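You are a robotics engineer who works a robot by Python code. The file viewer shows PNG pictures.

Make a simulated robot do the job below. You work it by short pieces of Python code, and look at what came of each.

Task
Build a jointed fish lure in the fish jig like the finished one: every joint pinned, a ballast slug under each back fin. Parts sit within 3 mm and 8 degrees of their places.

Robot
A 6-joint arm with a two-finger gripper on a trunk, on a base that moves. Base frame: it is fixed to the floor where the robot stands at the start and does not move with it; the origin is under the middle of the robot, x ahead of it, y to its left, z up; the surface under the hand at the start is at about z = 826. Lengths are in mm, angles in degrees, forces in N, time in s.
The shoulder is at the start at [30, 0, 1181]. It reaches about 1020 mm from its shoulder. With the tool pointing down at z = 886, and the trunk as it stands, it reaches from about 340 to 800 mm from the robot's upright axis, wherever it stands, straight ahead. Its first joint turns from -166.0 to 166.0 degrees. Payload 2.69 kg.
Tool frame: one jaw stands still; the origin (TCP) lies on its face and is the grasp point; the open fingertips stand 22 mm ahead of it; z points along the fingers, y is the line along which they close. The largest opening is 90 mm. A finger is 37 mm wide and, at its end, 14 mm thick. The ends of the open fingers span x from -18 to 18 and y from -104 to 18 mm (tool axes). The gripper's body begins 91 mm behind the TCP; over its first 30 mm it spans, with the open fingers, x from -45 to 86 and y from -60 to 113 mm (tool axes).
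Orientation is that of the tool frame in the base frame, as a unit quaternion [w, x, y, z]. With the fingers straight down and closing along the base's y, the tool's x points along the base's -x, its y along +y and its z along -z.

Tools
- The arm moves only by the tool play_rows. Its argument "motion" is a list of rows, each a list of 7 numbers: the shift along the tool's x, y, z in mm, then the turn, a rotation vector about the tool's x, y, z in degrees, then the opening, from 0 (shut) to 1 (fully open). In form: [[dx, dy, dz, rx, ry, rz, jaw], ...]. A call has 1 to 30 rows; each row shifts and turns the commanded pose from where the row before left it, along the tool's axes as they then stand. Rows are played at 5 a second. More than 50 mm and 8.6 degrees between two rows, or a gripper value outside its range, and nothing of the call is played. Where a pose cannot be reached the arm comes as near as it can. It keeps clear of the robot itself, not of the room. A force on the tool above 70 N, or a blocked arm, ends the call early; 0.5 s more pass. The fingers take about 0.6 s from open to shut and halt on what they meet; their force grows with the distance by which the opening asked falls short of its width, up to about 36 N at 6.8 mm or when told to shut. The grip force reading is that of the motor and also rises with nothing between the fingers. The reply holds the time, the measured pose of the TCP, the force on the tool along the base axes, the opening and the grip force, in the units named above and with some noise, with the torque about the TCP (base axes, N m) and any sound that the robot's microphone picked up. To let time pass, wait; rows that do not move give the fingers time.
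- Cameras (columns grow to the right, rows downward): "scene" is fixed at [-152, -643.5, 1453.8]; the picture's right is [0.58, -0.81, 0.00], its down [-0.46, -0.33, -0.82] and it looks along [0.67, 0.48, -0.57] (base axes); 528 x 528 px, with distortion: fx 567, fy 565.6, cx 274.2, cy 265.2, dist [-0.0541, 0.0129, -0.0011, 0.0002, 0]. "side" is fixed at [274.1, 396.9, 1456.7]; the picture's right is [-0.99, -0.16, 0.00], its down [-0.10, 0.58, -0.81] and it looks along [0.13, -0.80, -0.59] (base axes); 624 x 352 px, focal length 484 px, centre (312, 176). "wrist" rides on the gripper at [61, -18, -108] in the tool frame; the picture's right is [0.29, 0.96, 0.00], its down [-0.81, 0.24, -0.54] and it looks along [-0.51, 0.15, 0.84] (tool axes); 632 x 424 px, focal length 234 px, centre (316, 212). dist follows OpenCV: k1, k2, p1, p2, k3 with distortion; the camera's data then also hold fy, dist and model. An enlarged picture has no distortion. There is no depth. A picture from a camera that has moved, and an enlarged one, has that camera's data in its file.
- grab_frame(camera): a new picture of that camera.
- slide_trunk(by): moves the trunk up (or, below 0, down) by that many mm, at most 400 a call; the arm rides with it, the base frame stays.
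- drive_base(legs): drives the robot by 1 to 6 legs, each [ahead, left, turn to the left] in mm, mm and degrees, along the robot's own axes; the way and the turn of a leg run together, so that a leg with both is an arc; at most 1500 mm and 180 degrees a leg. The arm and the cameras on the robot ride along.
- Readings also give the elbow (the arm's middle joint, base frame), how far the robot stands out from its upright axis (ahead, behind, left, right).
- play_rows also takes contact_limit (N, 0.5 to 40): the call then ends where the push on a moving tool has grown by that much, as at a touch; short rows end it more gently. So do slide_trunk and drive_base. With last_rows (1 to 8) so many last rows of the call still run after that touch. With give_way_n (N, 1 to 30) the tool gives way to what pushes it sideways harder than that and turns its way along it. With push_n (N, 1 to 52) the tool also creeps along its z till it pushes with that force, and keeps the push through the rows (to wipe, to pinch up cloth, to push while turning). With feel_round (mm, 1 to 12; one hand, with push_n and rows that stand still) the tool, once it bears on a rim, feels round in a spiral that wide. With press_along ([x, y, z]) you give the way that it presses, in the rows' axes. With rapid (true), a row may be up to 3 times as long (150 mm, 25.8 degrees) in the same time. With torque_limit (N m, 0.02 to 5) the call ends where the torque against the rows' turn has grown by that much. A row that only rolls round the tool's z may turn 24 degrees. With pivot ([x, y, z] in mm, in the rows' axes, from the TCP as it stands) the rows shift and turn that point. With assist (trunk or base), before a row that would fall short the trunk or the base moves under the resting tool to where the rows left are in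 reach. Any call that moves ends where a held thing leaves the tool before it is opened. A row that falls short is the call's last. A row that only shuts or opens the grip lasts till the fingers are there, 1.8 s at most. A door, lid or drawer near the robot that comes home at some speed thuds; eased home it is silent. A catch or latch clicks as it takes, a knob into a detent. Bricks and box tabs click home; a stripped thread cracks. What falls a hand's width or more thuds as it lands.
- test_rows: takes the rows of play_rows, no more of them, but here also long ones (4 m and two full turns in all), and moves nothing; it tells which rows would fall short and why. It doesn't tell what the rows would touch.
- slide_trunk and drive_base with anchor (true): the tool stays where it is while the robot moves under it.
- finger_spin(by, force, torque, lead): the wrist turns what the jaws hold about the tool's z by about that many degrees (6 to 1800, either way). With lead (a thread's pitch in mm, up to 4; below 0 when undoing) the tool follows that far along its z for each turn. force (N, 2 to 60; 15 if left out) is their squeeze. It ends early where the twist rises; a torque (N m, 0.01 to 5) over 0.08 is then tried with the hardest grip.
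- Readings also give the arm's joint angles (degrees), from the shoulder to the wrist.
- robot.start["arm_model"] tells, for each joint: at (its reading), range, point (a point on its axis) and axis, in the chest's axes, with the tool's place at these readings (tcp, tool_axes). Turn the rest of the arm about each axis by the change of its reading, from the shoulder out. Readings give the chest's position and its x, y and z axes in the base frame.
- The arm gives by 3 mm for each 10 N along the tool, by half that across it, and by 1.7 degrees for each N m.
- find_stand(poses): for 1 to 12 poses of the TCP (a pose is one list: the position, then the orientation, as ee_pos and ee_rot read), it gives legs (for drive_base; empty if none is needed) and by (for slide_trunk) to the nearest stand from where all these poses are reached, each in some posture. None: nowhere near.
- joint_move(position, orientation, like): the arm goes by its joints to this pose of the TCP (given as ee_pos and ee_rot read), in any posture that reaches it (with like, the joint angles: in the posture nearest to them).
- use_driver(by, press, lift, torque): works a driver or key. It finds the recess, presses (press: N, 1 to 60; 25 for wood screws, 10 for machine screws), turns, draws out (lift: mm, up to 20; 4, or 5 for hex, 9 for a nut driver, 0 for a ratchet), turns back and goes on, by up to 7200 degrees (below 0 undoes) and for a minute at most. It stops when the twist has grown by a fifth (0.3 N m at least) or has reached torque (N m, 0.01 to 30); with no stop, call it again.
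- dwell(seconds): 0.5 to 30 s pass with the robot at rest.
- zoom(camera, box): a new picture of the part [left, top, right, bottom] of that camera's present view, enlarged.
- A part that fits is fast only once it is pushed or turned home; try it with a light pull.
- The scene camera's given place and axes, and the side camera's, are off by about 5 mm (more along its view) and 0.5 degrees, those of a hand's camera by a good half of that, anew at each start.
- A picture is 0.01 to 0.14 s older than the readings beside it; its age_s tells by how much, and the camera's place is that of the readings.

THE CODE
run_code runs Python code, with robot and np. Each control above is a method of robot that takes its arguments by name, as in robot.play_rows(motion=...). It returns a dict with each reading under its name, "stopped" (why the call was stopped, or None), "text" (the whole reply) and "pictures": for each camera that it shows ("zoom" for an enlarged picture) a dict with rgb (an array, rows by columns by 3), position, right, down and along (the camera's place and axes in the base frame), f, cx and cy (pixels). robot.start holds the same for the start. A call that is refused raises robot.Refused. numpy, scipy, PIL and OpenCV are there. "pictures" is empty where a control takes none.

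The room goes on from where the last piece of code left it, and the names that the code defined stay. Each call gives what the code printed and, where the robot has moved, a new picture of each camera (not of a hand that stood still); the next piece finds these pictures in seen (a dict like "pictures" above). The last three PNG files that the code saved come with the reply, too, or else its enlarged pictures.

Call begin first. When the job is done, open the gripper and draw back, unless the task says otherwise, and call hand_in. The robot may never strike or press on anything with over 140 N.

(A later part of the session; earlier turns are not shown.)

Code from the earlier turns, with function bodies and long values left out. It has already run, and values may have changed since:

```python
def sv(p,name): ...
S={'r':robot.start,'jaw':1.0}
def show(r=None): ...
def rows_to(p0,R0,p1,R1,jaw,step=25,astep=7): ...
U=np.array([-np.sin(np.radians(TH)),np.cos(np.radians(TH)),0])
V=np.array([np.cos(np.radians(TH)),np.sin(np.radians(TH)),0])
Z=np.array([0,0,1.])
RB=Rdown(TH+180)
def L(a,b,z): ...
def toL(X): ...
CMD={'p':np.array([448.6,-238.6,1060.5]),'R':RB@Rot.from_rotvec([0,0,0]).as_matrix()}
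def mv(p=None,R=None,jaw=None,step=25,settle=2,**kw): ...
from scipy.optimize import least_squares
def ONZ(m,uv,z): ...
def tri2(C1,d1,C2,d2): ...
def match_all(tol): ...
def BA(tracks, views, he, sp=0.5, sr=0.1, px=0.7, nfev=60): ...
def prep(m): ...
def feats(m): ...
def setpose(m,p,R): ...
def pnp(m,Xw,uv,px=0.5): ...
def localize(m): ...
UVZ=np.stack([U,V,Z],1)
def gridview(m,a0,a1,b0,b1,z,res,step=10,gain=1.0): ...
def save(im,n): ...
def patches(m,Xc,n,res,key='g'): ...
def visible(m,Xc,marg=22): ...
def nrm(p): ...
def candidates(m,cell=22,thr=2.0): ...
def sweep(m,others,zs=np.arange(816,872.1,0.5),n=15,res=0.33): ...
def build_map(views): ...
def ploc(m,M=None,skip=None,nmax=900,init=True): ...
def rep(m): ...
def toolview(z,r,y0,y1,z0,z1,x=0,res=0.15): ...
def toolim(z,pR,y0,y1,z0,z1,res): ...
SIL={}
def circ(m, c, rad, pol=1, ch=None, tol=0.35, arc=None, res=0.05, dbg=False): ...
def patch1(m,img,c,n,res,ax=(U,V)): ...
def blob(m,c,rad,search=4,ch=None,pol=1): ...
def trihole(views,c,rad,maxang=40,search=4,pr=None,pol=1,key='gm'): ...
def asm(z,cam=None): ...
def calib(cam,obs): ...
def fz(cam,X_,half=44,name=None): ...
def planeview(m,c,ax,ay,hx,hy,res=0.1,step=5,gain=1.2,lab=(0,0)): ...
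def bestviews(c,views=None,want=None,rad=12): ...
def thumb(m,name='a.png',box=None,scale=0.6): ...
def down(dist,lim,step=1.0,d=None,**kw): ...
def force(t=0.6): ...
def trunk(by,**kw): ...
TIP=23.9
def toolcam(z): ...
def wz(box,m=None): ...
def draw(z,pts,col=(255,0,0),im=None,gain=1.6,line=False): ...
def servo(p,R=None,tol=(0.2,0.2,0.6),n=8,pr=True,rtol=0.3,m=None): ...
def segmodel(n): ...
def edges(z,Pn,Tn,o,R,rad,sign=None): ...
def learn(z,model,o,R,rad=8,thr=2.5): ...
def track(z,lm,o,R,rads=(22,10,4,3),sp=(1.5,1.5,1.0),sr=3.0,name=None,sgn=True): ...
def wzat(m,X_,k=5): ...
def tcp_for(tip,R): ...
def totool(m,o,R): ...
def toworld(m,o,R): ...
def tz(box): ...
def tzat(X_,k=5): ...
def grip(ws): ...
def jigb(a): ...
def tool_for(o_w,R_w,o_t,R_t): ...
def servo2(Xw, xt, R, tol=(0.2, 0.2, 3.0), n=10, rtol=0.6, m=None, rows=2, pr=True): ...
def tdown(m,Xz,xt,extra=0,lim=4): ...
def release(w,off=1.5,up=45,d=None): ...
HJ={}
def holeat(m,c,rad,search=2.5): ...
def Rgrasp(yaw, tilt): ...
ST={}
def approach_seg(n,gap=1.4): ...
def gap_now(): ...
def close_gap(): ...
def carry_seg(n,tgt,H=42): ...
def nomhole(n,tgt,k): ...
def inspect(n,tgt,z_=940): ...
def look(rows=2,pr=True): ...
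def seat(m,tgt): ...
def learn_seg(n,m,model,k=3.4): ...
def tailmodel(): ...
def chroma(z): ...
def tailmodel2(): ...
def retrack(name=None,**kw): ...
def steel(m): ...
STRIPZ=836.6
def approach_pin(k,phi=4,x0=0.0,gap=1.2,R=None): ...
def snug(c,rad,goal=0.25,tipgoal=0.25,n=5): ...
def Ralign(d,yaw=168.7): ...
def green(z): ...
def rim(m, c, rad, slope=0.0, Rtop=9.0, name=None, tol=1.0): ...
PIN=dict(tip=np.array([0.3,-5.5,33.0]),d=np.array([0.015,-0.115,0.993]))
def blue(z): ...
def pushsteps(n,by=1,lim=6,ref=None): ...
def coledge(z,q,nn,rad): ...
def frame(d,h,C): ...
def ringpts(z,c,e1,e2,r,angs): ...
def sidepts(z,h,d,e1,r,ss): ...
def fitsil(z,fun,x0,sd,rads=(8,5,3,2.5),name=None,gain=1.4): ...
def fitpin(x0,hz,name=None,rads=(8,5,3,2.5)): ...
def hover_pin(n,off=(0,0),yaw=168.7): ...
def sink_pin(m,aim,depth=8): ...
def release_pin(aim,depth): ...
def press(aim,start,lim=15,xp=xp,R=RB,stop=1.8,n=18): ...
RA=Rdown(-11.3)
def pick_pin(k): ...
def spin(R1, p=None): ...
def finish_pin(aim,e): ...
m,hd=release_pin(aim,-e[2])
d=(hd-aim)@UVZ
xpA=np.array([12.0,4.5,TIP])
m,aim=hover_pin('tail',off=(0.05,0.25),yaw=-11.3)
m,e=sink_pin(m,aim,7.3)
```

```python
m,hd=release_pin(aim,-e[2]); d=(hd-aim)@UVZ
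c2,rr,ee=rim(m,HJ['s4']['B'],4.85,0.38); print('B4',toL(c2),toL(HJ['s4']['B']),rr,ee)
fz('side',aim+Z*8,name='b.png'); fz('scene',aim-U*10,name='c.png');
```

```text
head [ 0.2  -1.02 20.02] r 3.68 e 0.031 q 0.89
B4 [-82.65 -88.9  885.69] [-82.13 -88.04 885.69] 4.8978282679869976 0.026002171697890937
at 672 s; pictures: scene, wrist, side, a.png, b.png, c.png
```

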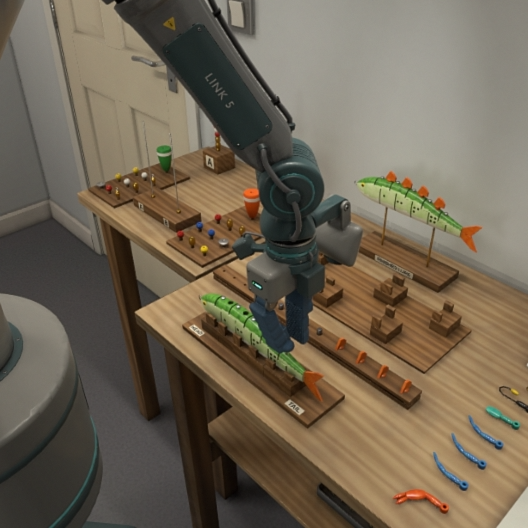

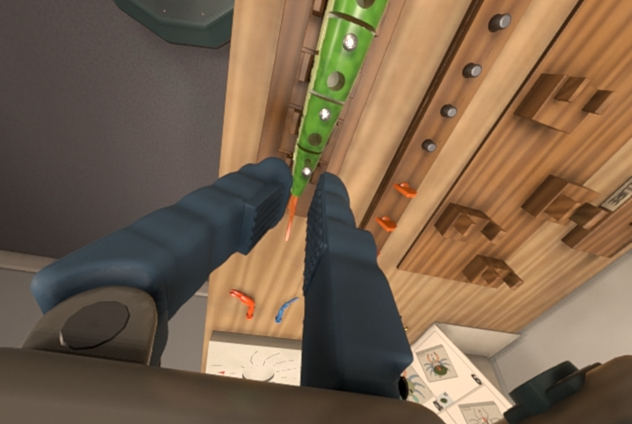

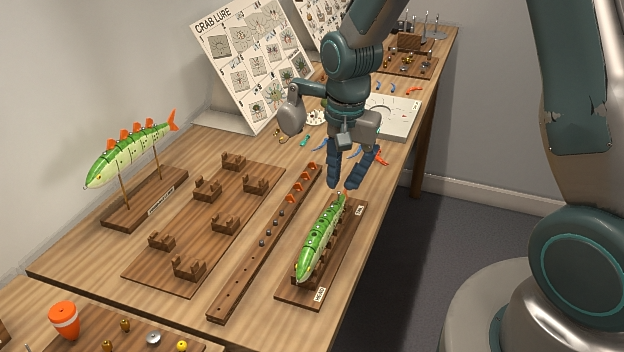

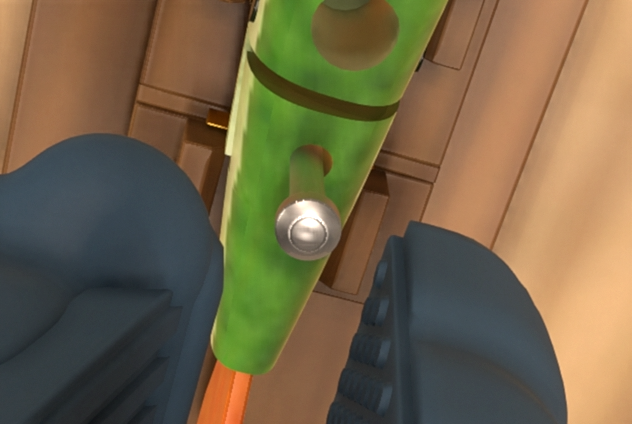

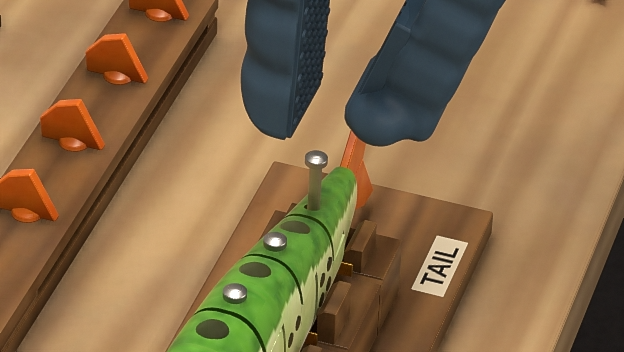

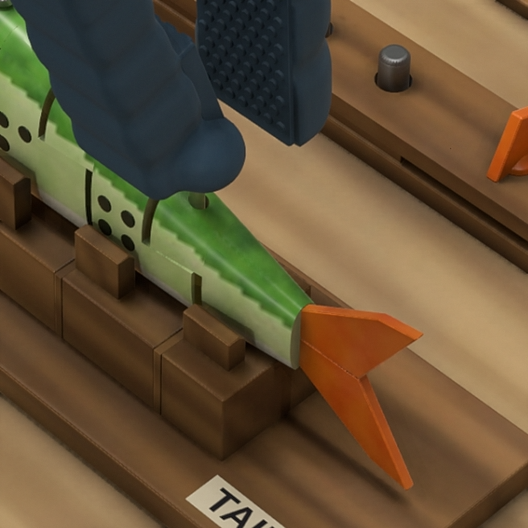

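```python
m,e,F=press(aim+0.6*(U*d[0]+V*d[1]),d[2]+2,xp=xpA,R=RA,lim=13.5)
mv(CMD['p']*[1,1,0]+Z*990); spin(RB,L(70,20,1000)); fz('scene',L(-75,-88,880),name='b.png'); fz('side',L(-40,-88,890),name='c.png');
```

```text
start [-0.13  0.35 25.29]
   [ 0.24  0.89 21.28] [-0.57  0.22  1.3 ] []
   [ 0.16  0.26 20.29] [-1.39  0.18  2.8 ] []
   [ 0.2   0.68 17.37] [-0.35 -0.74  1.8 ] []
   [ 0.89  0.35 15.85] [-0.1  -0.49  2.2 ] []
   [ 0.2   0.23 14.23] [-0.18  0.65  2.  ] []
   [ 0.53  0.65 13.34] [-0.37  0.18  4.9 ] []
   [ 0.25  0.76 12.18] [ 0.08 -0.12  8.  ] []
   [ 0.18  0.49 10.49] [-0.22  0.45  8.4 ] []
   [0.48 0.76 7.33] [-0.94 -0.63  7.7 ] []
   [0.37 0.88 5.96] [-1.51  1.12  7.  ] []
   [0.19 0.61 4.22] [0.61 1.   6.9 ] []
   [0.   0.86 3.58] [ 0.04  1.22 11.6 ] []
   [-0.06  1.08  3.36] [-0.75 -1.18 16.8 ] []
at 700 s; pictures: scene, wrist, side, b.png, c.png
```

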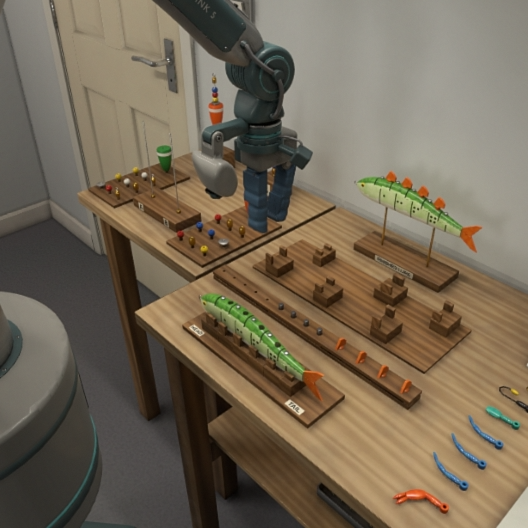

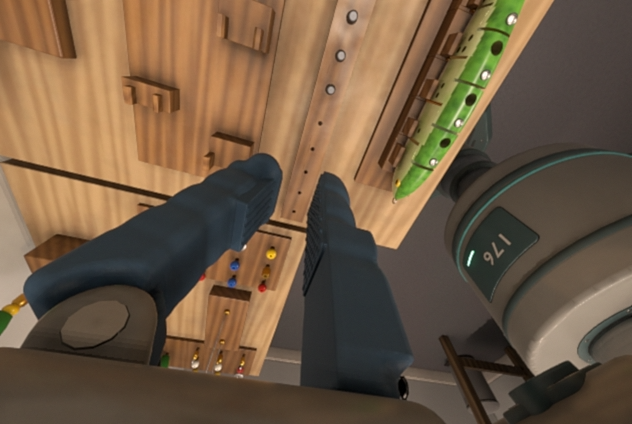

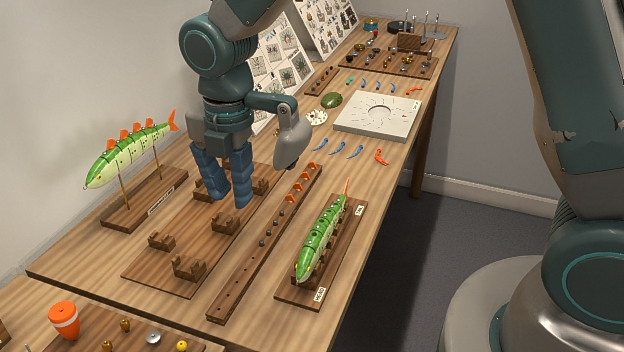

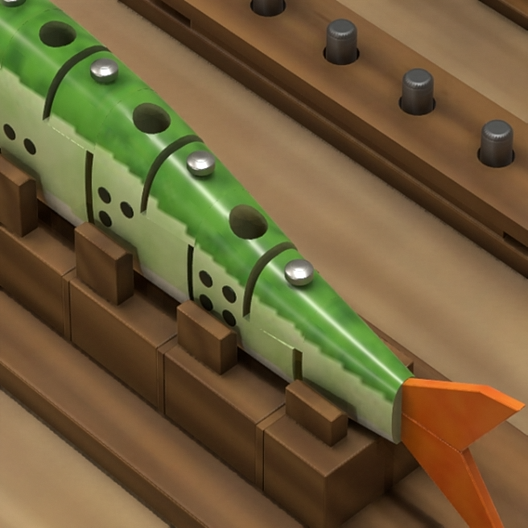

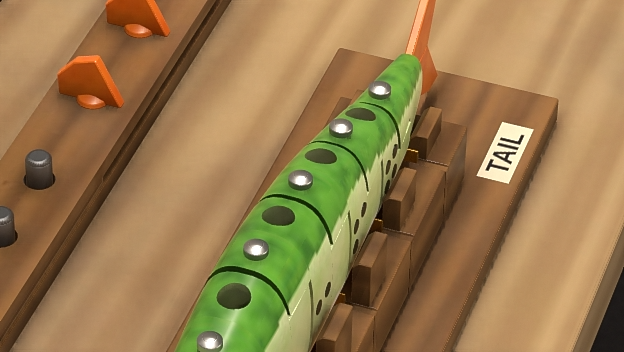

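```python
# moving finger as a rigid outline turning about its hinge (my tool frame: face y=0.2, tip z=23.9)
cw=np.array([0,3.8,8.7,17.2,24.5,30.4]); cc=np.array([[-7.7,0.2],[-11.55,2.8],[-16.66,4.7],[-25.3,7.2],[-32.5,8.6],[-38.4,9.3]])+[0.2,1.9]
o=least_squares(lambda x:np.linalg.norm(cc[1:]-x[:2],axis=1)-x[2],[-50,-83,94]); HP=o.x[:2]; HR=o.x[2]; print('hinge',o.x)
HP=np.array([-49.,-82.5]); angs=np.arctan2(cc[:,0]-HP[0],cc[:,1]-HP[1]); print(np.linalg.norm(cc-HP,axis=1))
def wang(w): return np.interp(w,cw,angs)
def rot2(p,a):
    q=p-HP; c,s=np.cos(a),np.sin(a); return HP+np.stack([q[...,0]*c+q[...,1]*s,-q[...,0]*s+q[...,1]*c],-1)
base_sil=SIL[8]+[0.2,1.9]; base_sil=base_sil[base_sil[:,1]>-30]
def movsil(w): return rot2(base_sil,wang(w)-wang(8.7))
def movc(w): return rot2(cc[2],wang(w)-wang(8.7))
def toSH(p,phi,ht):
    t=np.radians(phi); y=p[...,0]-0.4; s=TIP-p[...,1]; return np.stack([-y*np.cos(t)+s*np.sin(t),ht+s*np.cos(t)+y*np.sin(t)],-1)
for ch in (1.2,0.0):
  for phi in (18,22,24,26,28,30):
    ht=0.2; t=np.radians(phi); top=9.5
    prof=np.array([[4.2,0],[4.2,top-ch],[4.2-ch,top]])
    k=np.argmax(prof[:,0]+(prof[:,1]-ht)*np.tan(t)); s0=prof[k,0]+(prof[k,1]-ht)*np.tan(t); cf=np.array([s0-prof[k,0],prof[k,1]])
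    dense=np.vstack([np.linspace(prof[0],prof[1],40),np.linspace(prof[1],prof[2],20)])+[s0,0]
    for w in np.arange(12,0,-0.05):
        c=toSH(movc(w),phi,ht); dd=np.linalg.norm(dense-c,axis=1)
        if dd.min()<7.6: break
    cm=dense[dd.argmin()]; nm=np.degrees(np.arctan2(c[1]-cm[1],c[0]-cm[0])); ln=np.degrees(np.arctan2(cf[1]-cm[1],cm[0]-cf[0]))
    def clr(w):
        q=toSH(movsil(w),phi,ht); q=q[q[:,0]<s0+16]; return q[:,1].min()
    print('chamfer',ch,'phi',phi,'w %.1f fixed dev %.1f moving dev %.1f'%(w,phi-ln,nm+ln),'s0 %.1f'%s0,'clear at w, w+3, w+5: %.1f %.1f %.1f'%(clr(w),clr(w+3),clr(w+5)))
```

```text
hinge [-46.24 -80.58  92.13]
[94.23 94.98 94.86 94.67 94.49 94.32]
chamfer 1.2 phi 18 w 0.0 fixed dev 27.5 moving dev 55.2 s0 6.8 clear at w, w+3, w+5: 7.9 5.9 4.6
chamfer 1.2 phi 22 w 0.0 fixed dev 31.5 moving dev 49.0 s0 7.5 clear at w, w+3, w+5: 6.2 4.4 2.9
chamfer 1.2 phi 24 w 0.0 fixed dev 33.5 moving dev 45.7 s0 7.8 clear at w, w+3, w+5: 5.3 3.5 2.0
chamfer 1.2 phi 26 w 0.0 fixed dev 35.5 moving dev 42.3 s0 8.2 clear at w, w+3, w+5: 4.3 2.7 1.2
chamfer 1.2 phi 28 w 3.8 fixed dev 28.0 moving dev 26.7 s0 8.5 clear at w, w+3, w+5: 1.2 -0.8 -2.0
chamfer 1.2 phi 30 w 4.5 fixed dev 30.0 moving dev 15.8 s0 8.9 clear at w, w+3, w+5: -0.2 -2.3 -3.4
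chamfer 0.0 phi 18 w 0.0 fixed dev 18.0 moving dev 74.0 s0 7.2 clear at w, w+3, w+5: 7.7 5.9 4.6
chamfer 0.0 phi 22 w 4.7 fixed dev 22.0 moving dev 27.0 s0 8.0 clear at w, w+3, w+5: 3.1 1.3 0.3
chamfer 0.0 phi 24 w 5.2 fixed dev 24.0 moving dev 18.2 s0 8.3 clear at w, w+3, w+5: 1.9 0.1 -0.8
chamfer 0.0 phi 26 w 5.6 fixed dev 26.0 moving dev 10.5 s0 8.7 clear at w, w+3, w+5: 0.8 -1.0 -2.0
chamfer 0.0 phi 28 w 5.8 fixed dev 28.0 moving dev 3.4 s0 9.1 clear at w, w+3, w+5: -0.3 -2.2 -3.2
chamfer 0.0 phi 30 w 6.0 fixed dev 26.7 moving dev 3.9 s0 9.6 clear at w, w+3, w+5: -1.3 -3.3 -4.4
at 700 s; pictures: none, as the robot has not moved
```

```python
SLUG=[L(a,b,846.1) for a,b in ((18.65,16.3),(-11.33,16.28),(-41.3,16.23),(-71.33,16.19))]
def slug_state(m,c,R=None):
    R=m['R']; yh=R[:,1]*[1,1,0]; yh/=np.linalg.norm(yh); e=c+yh*4.2-Z*1.2; et=R.T@(e-m['p'])
    return 0.4-et[1],(m['p']+R@[0,0.4,TIP])[2]-STRIPZ,(R.T@(c-m['p']))[0],yh
def approach_slug(k,phi=28,x0=8.0,w=7.0,gap=0.7):
    R=Rgrasp(0,phi); c=SLUG[k]; yh=R[:,1]*[1,1,0]; yh/=np.linalg.norm(yh); t=np.radians(phi)
    Xw=c+yh*(4.2+8.1*np.tan(t)+gap/np.cos(t)); Xw[2]=STRIPZ+0.2; xt=np.array([x0,0.4,TIP]); p=Xw-R@xt
    ST.update(xt=xt,R=R,yh=yh,c=c,Xw=Xw)
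    c0=CMD['p'].copy(); zt=max(c0[2],960); mv(np.array([c0[0],c0[1],zt]))
    print(robot.test_rows(motion=rows_to(CMD['p'],CMD['R'],p,R,w/90,step=50))['text'])
    mv(np.array([p[0],p[1],zt]),R,jaw=w/90); mv(p+Z*40); look(pr=False); mv(p+Z*18)
    m=servo2(Xw+Z*18,xt,R,tol=(0.7,0.35,3))
    tdown(m,Xw[2]+3,xt,lim=3); m=look(); print('F',force(),'gap %.2f tip %.2f x %.2f'%slug_state(m,c)[:3]); return m
look(pr=False); m=approach_slug(0); print(S['r']['joint angles'])
thumb(m,scale=0.5); fz('side',SLUG[0],name='b.png'); z=wzat(m,SLUG[0],k=6); save(np.clip(z['rgb']*1.5,0,255).astype(np.uint8),'c.png')
```

```text
every row is in reach
  servo 0 err [ 0.75 -0.48  0.24] rot [-0.04  0.    0.17] n 302
  servo 1 err [ 0.71 -0.42  0.22] rot [-0.04  0.01  0.17] n 305
  servo 2 err [-0.03 -0.08 -0.39] rot [-0.04 -0.03  0.19] n 305
true [ 26.34  18.57 860.87] rot [ 0.   -0.   -0.06] | t-cmd [-0.36 -0.03 -0.25] t-read [0.31 0.26 0.67] n 214 447 e 0.087 sd [0.09 0.1  0.11]
F [-0.35 -0.74  0.1 ] gap 2.13 tip 3.35 x 7.71
[23.5, 49.2, 0.0, 92.0, -6.2, 66.2, -98.4]
at 708 s; pictures: scene, wrist, side, a.png, b.png, c.png
```

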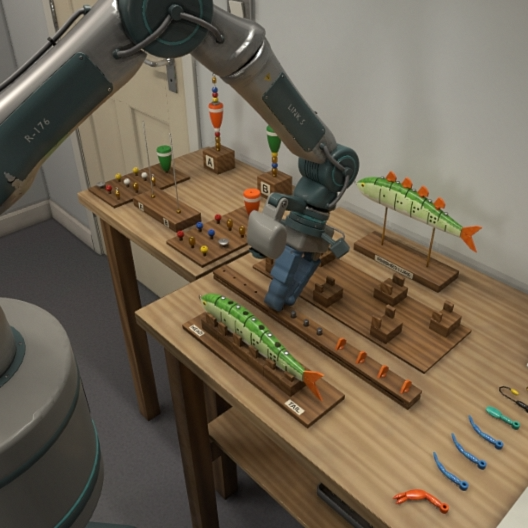

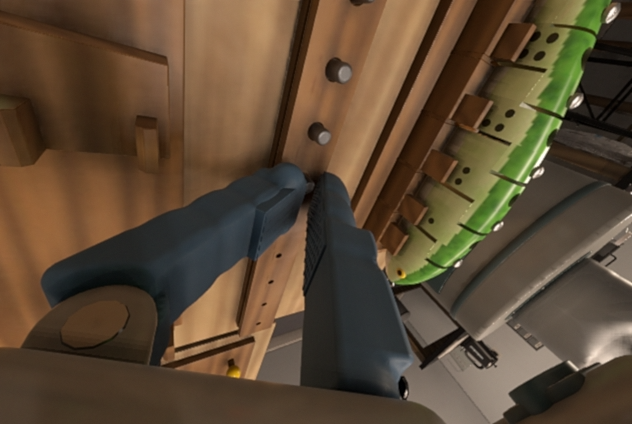

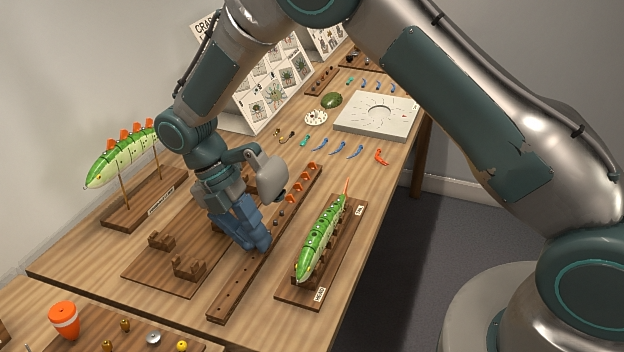

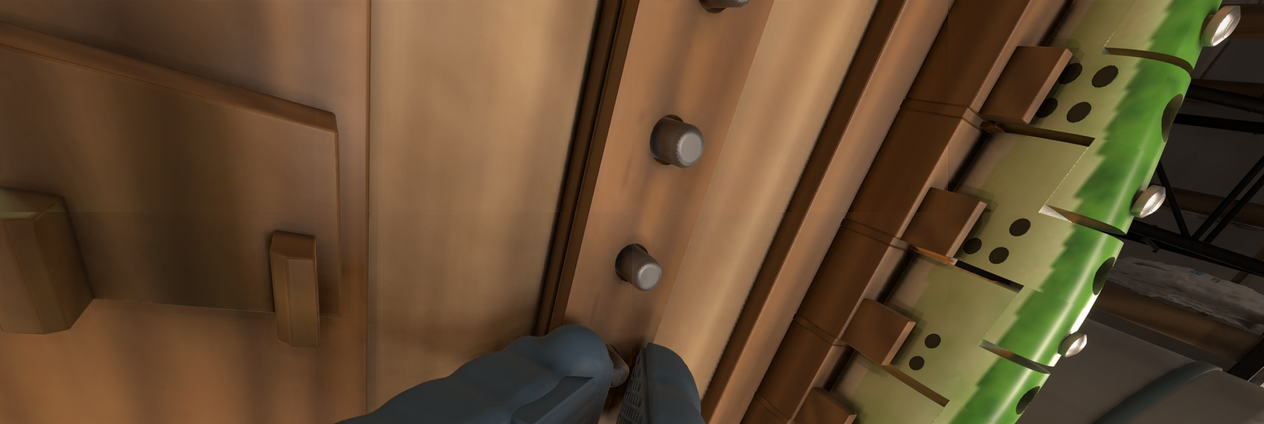

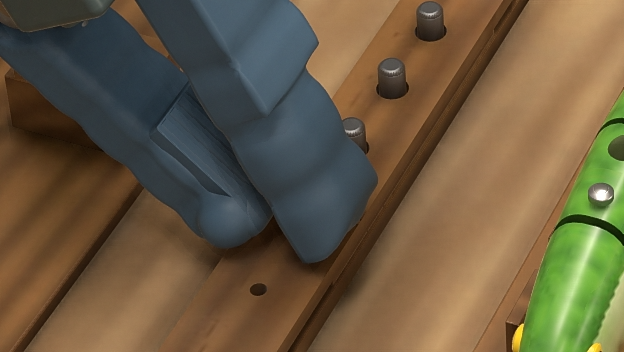

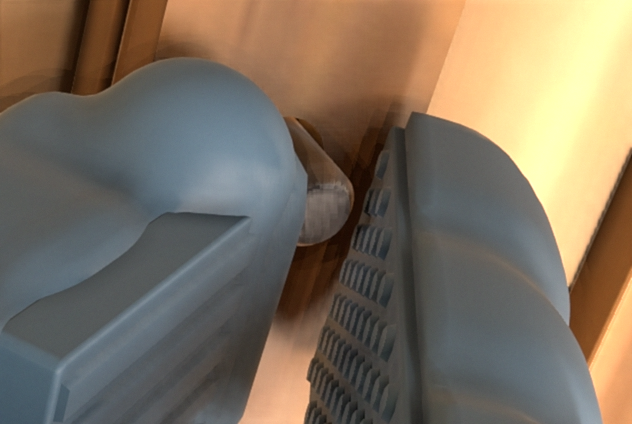

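```python
import inspect
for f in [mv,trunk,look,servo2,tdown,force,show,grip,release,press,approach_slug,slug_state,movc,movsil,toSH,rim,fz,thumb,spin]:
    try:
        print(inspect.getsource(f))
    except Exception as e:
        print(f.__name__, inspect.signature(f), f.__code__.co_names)
print(ST)
print(slug_state(m,ST['c']))
show()
```

```text
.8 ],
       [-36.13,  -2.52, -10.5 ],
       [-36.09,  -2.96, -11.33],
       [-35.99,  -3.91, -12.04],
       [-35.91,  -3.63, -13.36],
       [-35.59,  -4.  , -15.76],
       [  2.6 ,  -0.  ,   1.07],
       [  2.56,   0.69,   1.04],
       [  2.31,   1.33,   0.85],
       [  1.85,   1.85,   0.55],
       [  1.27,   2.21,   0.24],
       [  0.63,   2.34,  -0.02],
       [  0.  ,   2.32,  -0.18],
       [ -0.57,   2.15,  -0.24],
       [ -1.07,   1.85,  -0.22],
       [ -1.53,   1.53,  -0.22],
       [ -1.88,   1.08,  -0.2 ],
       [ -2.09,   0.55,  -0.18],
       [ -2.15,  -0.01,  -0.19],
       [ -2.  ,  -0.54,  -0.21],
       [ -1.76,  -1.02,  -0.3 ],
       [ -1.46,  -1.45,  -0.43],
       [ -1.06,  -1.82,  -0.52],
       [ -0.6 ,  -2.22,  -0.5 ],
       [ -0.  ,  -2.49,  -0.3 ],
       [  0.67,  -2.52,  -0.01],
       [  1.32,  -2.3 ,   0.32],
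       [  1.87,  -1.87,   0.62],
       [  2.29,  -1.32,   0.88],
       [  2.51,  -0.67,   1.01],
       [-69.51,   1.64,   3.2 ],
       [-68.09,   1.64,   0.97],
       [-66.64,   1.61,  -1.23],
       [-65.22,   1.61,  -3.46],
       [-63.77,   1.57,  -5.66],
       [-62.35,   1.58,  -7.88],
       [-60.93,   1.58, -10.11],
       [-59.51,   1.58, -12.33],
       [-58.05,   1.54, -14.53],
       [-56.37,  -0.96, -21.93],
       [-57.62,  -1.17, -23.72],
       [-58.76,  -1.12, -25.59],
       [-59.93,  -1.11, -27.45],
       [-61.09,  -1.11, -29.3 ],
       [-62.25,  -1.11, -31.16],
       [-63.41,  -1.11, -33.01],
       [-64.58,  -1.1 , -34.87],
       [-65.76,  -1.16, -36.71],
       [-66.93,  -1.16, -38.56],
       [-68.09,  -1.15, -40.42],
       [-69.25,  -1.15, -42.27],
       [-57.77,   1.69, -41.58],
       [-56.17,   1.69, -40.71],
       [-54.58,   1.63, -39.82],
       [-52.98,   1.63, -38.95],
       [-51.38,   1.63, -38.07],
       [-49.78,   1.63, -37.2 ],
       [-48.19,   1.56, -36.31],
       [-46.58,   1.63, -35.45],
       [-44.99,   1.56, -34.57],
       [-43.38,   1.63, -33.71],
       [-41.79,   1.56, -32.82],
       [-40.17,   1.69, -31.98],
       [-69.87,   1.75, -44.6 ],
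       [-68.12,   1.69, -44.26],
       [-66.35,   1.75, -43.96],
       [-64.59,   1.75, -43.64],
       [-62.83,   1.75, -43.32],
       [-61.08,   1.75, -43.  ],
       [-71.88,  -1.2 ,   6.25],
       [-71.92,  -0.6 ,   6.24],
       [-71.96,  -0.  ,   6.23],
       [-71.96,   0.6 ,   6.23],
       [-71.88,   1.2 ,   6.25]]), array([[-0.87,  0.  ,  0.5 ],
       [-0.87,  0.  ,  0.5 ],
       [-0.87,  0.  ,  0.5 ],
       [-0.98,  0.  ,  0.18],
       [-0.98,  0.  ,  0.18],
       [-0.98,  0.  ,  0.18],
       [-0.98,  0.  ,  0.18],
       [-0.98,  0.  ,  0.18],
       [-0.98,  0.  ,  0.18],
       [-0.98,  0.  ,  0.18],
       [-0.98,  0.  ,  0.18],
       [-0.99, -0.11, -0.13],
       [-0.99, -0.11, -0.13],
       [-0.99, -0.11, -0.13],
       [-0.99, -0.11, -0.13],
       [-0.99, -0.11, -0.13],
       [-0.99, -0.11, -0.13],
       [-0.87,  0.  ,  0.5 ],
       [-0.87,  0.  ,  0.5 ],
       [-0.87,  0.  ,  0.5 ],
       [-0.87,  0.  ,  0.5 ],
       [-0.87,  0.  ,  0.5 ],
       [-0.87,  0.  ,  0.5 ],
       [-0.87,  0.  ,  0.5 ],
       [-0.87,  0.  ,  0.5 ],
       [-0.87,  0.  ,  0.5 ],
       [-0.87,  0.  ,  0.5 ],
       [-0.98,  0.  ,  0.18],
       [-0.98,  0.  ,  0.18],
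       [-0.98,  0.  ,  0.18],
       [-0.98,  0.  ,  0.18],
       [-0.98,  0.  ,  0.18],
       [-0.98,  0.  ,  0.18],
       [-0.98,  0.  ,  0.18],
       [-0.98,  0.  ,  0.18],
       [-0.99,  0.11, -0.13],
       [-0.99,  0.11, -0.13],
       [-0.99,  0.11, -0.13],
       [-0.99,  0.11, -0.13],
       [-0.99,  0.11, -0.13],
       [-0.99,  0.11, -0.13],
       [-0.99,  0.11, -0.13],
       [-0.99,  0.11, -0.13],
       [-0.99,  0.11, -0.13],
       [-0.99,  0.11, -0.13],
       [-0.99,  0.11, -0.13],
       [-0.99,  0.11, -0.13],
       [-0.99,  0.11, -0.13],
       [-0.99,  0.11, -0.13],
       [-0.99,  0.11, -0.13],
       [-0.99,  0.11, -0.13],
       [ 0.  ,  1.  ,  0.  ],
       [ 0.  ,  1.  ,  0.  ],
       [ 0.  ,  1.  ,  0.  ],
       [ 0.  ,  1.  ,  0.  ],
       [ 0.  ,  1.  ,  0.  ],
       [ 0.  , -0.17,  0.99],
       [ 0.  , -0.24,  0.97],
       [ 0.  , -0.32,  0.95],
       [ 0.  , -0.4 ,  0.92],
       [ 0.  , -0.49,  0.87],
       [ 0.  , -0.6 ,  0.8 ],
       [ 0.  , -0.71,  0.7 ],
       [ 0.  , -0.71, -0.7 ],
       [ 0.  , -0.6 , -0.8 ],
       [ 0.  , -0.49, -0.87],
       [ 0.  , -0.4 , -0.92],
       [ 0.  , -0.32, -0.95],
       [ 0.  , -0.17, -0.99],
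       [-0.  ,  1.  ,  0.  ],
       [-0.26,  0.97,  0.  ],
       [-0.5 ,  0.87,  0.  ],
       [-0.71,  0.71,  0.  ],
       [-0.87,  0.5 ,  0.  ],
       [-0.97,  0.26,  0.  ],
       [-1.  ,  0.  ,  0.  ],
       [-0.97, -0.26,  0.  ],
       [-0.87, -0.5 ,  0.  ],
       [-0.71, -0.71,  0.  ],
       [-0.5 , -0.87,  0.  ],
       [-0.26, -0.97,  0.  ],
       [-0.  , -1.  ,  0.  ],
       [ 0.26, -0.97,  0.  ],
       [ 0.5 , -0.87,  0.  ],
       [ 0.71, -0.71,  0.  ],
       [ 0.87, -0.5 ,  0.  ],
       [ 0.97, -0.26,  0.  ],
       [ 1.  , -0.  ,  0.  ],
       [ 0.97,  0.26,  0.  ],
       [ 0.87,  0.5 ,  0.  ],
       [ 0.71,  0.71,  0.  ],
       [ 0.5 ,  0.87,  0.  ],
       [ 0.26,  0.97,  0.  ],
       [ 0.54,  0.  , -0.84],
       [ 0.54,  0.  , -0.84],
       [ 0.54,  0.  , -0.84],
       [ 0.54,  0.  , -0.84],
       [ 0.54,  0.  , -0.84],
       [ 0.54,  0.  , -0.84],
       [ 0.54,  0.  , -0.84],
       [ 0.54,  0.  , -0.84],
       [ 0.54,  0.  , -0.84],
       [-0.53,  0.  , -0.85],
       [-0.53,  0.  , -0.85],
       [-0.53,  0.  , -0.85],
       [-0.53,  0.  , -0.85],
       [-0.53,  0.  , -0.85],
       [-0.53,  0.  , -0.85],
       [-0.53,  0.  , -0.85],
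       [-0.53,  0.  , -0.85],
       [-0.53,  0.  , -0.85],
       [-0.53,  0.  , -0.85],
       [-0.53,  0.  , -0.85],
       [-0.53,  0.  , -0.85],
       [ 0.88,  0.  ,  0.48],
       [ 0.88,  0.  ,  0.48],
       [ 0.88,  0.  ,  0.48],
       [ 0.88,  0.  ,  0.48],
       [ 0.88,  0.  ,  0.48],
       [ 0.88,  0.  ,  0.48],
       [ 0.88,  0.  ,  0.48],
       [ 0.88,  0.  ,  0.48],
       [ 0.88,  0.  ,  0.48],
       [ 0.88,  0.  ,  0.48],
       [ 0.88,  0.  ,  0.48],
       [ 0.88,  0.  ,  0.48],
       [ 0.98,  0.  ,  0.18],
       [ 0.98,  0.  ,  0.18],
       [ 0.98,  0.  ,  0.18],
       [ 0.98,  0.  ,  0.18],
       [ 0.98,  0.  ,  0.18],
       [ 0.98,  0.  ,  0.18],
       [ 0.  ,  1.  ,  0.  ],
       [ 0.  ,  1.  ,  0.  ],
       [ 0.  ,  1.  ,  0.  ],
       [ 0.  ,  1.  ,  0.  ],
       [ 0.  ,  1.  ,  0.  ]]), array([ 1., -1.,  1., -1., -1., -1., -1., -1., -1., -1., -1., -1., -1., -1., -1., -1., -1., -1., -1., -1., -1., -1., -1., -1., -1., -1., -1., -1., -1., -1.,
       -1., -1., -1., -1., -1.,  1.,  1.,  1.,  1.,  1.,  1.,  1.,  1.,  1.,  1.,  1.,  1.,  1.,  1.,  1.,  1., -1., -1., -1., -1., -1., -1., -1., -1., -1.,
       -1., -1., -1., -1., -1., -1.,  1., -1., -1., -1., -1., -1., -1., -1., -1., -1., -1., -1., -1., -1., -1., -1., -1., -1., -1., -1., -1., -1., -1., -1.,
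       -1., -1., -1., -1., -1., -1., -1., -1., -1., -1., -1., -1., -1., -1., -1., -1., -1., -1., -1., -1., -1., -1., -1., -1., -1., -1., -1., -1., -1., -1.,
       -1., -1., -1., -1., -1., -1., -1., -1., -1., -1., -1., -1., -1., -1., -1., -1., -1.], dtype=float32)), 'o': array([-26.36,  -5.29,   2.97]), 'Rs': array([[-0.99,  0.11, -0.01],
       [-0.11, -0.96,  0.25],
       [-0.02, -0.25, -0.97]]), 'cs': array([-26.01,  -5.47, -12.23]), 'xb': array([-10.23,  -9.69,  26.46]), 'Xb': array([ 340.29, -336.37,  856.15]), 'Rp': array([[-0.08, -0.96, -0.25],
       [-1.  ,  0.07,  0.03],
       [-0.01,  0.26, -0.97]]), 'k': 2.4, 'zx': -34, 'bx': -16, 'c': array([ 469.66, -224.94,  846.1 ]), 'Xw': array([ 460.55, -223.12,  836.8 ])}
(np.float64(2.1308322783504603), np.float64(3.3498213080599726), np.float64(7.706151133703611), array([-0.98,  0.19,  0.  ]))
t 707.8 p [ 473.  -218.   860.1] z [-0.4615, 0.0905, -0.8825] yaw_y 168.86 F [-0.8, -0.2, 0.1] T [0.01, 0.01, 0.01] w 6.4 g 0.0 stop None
at 708 s; pictures: none, as the robot has not moved
```

```python
c=ST['c']
r=trunk(-3,contact_limit=4); print(force()); m=look(); print('gap %.2f tip %.2f x %.2f'%slug_state(m,c)[:3]); show()
thumb(m,'a.png',scale=0.4)
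z1=fz('side',c,half=30,name='b.png'); z2=fz('scene',c,half=30,name='c.png')
```

```text
[ 0.47 -0.71 -0.3 ]
true [ 26.39  18.81 858.22] rot [ 0.01 -0.01 -0.03] | t-cmd [0.05 0.24 0.34] t-read [ 0.14  0.95 -0.48] n 207 443 e 0.091 sd [0.09 0.1  0.11]
gap 0.67 tip 0.69 x 7.75
t 709.1 p [ 472.7 -217.8  858.7] z [-0.4615, 0.0905, -0.8825] yaw_y 168.86 F [-0.6, 0.6, -0.3] T [0.01, 0.05, 0.0] w 6.4 g 0.2 stop None
at 709 s; pictures: scene, wrist, side, a.png, b.png, c.png
```

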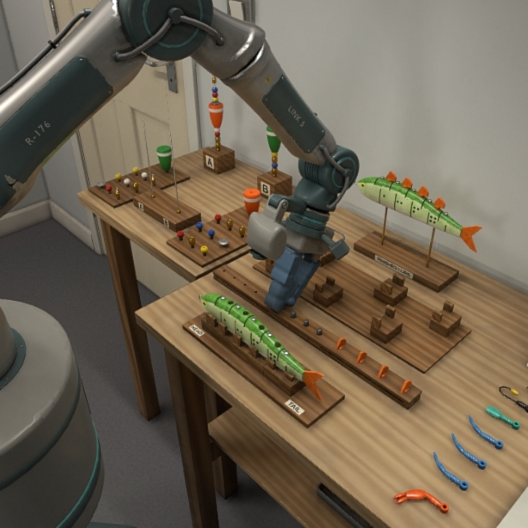

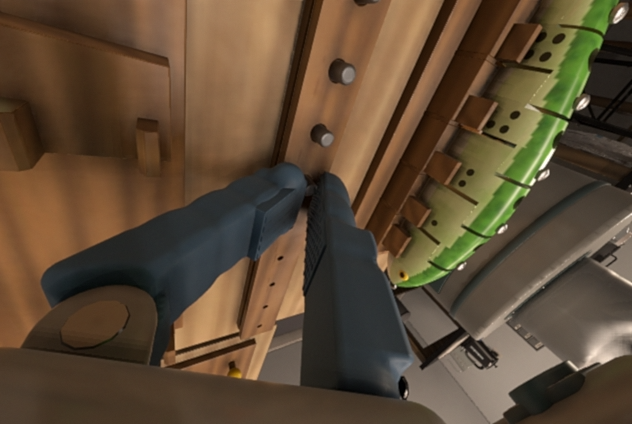

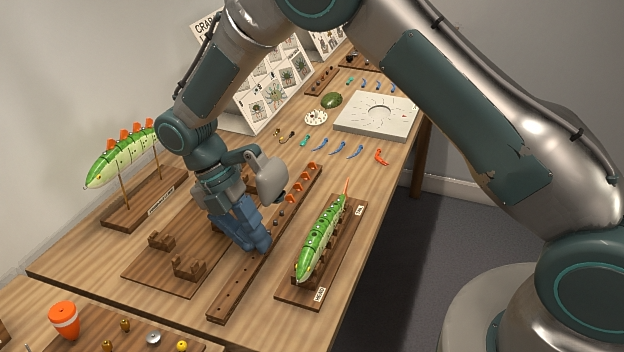

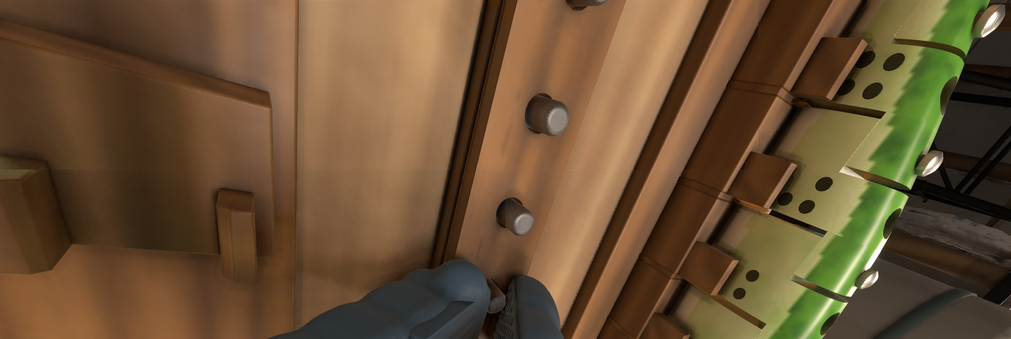

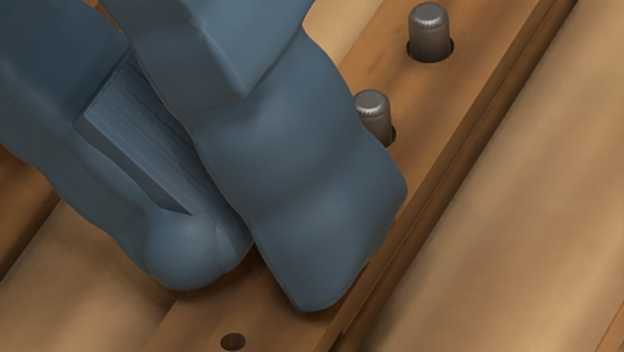

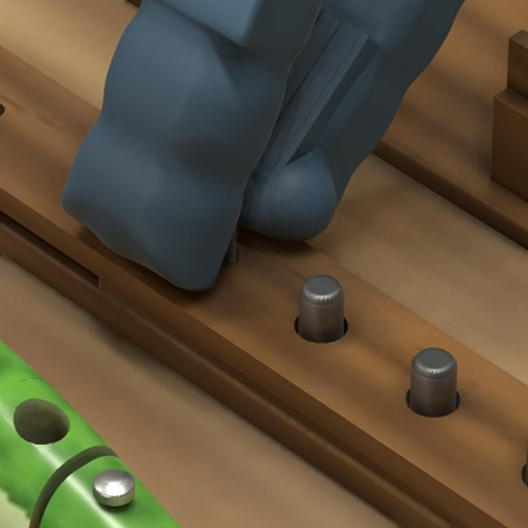

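```python
r=trunk(-1); print(force()); m=look(); print('gap %.2f tip %.2f x %.2f'%slug_state(m,c)[:3]); show()
z0=wzat(m,c,k=6); sv(z0,'a.png')
```

```text
[-0.73 -0.06  2.1 ]
true [ 26.4   18.   857.49] rot [-0.07  0.05  0.01] | t-cmd [ 0.01 -0.81  0.28] t-read [1.06 0.56 0.49] n 201 439 e 0.087 sd [0.09 0.11 0.11]
gap 1.07 tip -0.02 x 7.76
t 710.4 p [ 472.1 -218.6  857. ] z [-0.4639, 0.0907, -0.8812] yaw_y 168.86 F [-0.2, -0.7, 2.1] T [-0.04, 0.05, -0.03] w 6.4 g 1.0 stop None
at 710 s; pictures: scene, wrist, side, a.png
```

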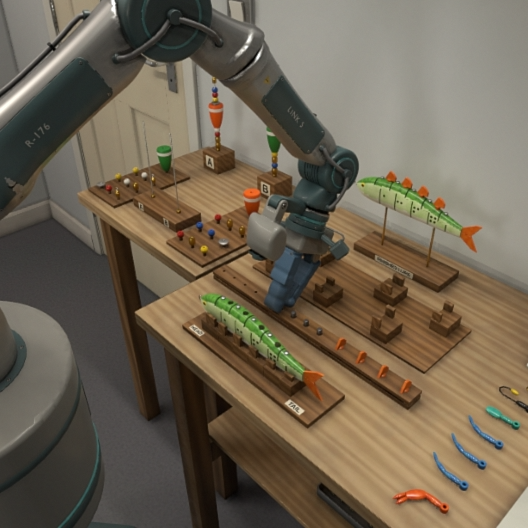

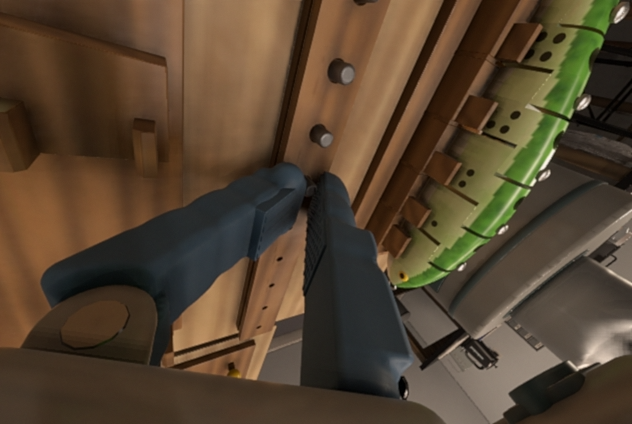

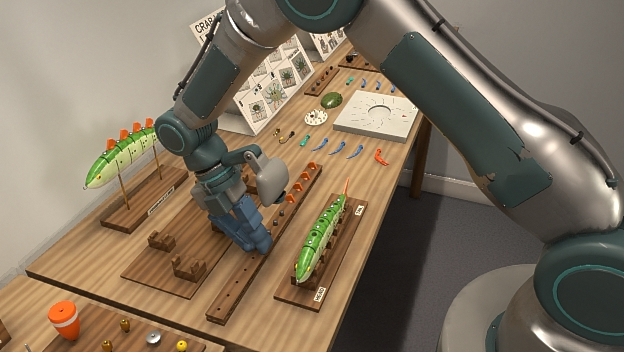

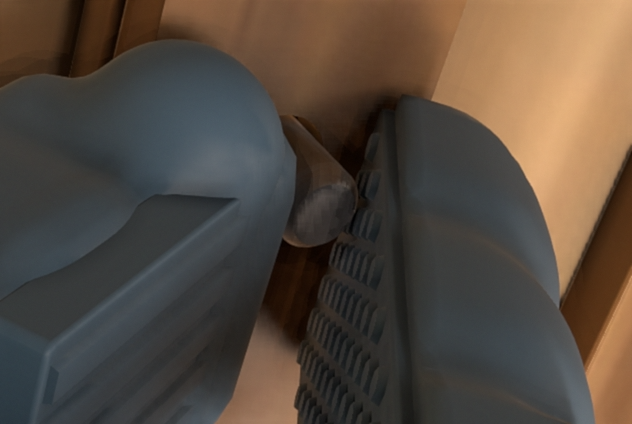

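```python
mv(CMD['p']+V*0.8); print(force()); m=look(); print('gap %.2f tip %.2f x %.2f'%slug_state(m,c)[:3]); show()
z0=wzat(m,c,k=6); sv(z0,'a.png')
```

```text
[0.49 0.41 1.4 ]
true [ 25.83  19.15 857.58] rot [-0.02 -0.09  0.02] | t-cmd [-0.58  0.35  0.08] t-read [ 0.01  1.4  -0.12] n 206 439 e 0.087 sd [0.09 0.11 0.11]
gap 0.10 tip 0.07 x 7.19
t 711.6 p [ 472.5 -218.2  857.7] z [-0.4636, 0.0934, -0.8811] yaw_y 168.91 F [0.5, 0.4, 1.4] T [-0.02, 0.03, 0.02] w 6.6 g 0.6 stop None
at 712 s; pictures: scene, wrist, side, a.png
```

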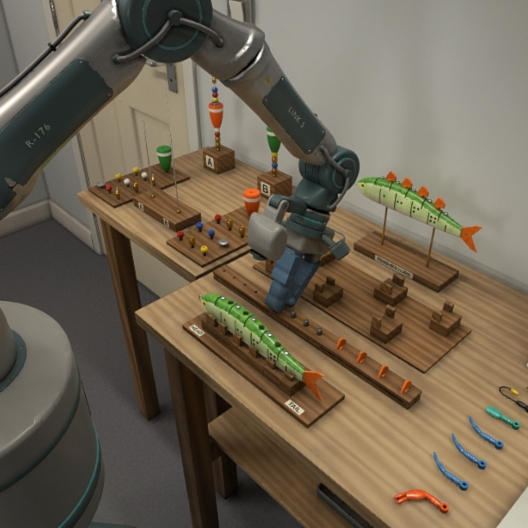

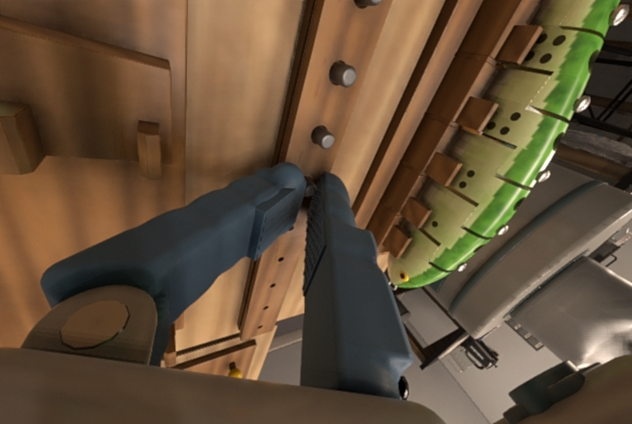

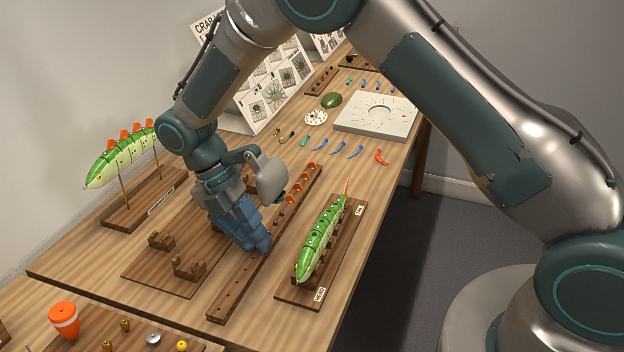

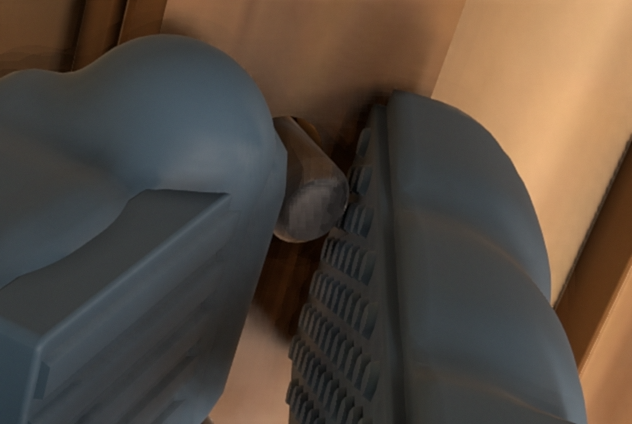

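```python
r=grip([3.5]); print(r['text']); m=look(); print('gap %.2f tip %.2f x %.2f'%slug_state(m,c)[:3]); show()
z1=wzat(m,c,k=6); sv(z1,'a.png'); fz('scene',c,half=30,name='c.png');
```

```text
STOP stopped in row 3: the held thing left the tool; the commanded pose is now the measured one
  grip w 2.9 g 0.1 F [1.14 2.12 5.2 ]
time_s: 712.9
ee_pos: [474.1, -218.9, 859.9]
ee_rot: [-0.156, -0.616, 0.749, 0.188]
contact_force: [2.3, 0.7, 5.2]
mean force: [-0.95, 0.2, 2.4]
wrist_torque: [-0.05, -0.04, 0.0]
gripper_width: 2.9
grip_force: 0.1
joint angles: [23.4, 49.0, 0.0, 91.5, -6.3, 67.1, -98.3]
elbow: [333.6, -131.6, 1334.9]
joints allow a turn about the tool's z of: [270.0, -70.0]
trunk travel left (down, up): [-168.0, 372.0]
robot x, y, heading: [-2.4, -2.3, 0.3]
stands out: [647.0, 270.0, 270.0, 318.0]
chest position: [3.4, -1.3, 1099.3]
chest axes: [[1.0, 0.0001, -0.0032], [-0.0001, 1.0, 0.0011], [0.0032, -0.0011, 1.0]]
stopped in row 3: the held thing left the tool; the commanded pose is now the measured one
true [ 26.24  20.43 859.84] rot [-0.11  0.19  0.06] | t-cmd [0.41 1.28 2.26] t-read [ 0.79  0.97 -0.06] n 208 446 e 0.090 sd [0.09 0.12 0.12]
gap 0.07 tip 2.35 x 7.55
t 712.9 p [ 474.1 -218.9  859.9] z [-0.4652, 0.0894, -0.8807] yaw_y 168.84 F [2.3, 0.7, 5.2] T [-0.05, -0.04, 0.0] w 2.9 g 0.1 stop stopped in row 3: the held thing left the tool; the commanded pose is now the measured one
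at 713 s; pictures: scene, wrist, side, a.png, c.png
```

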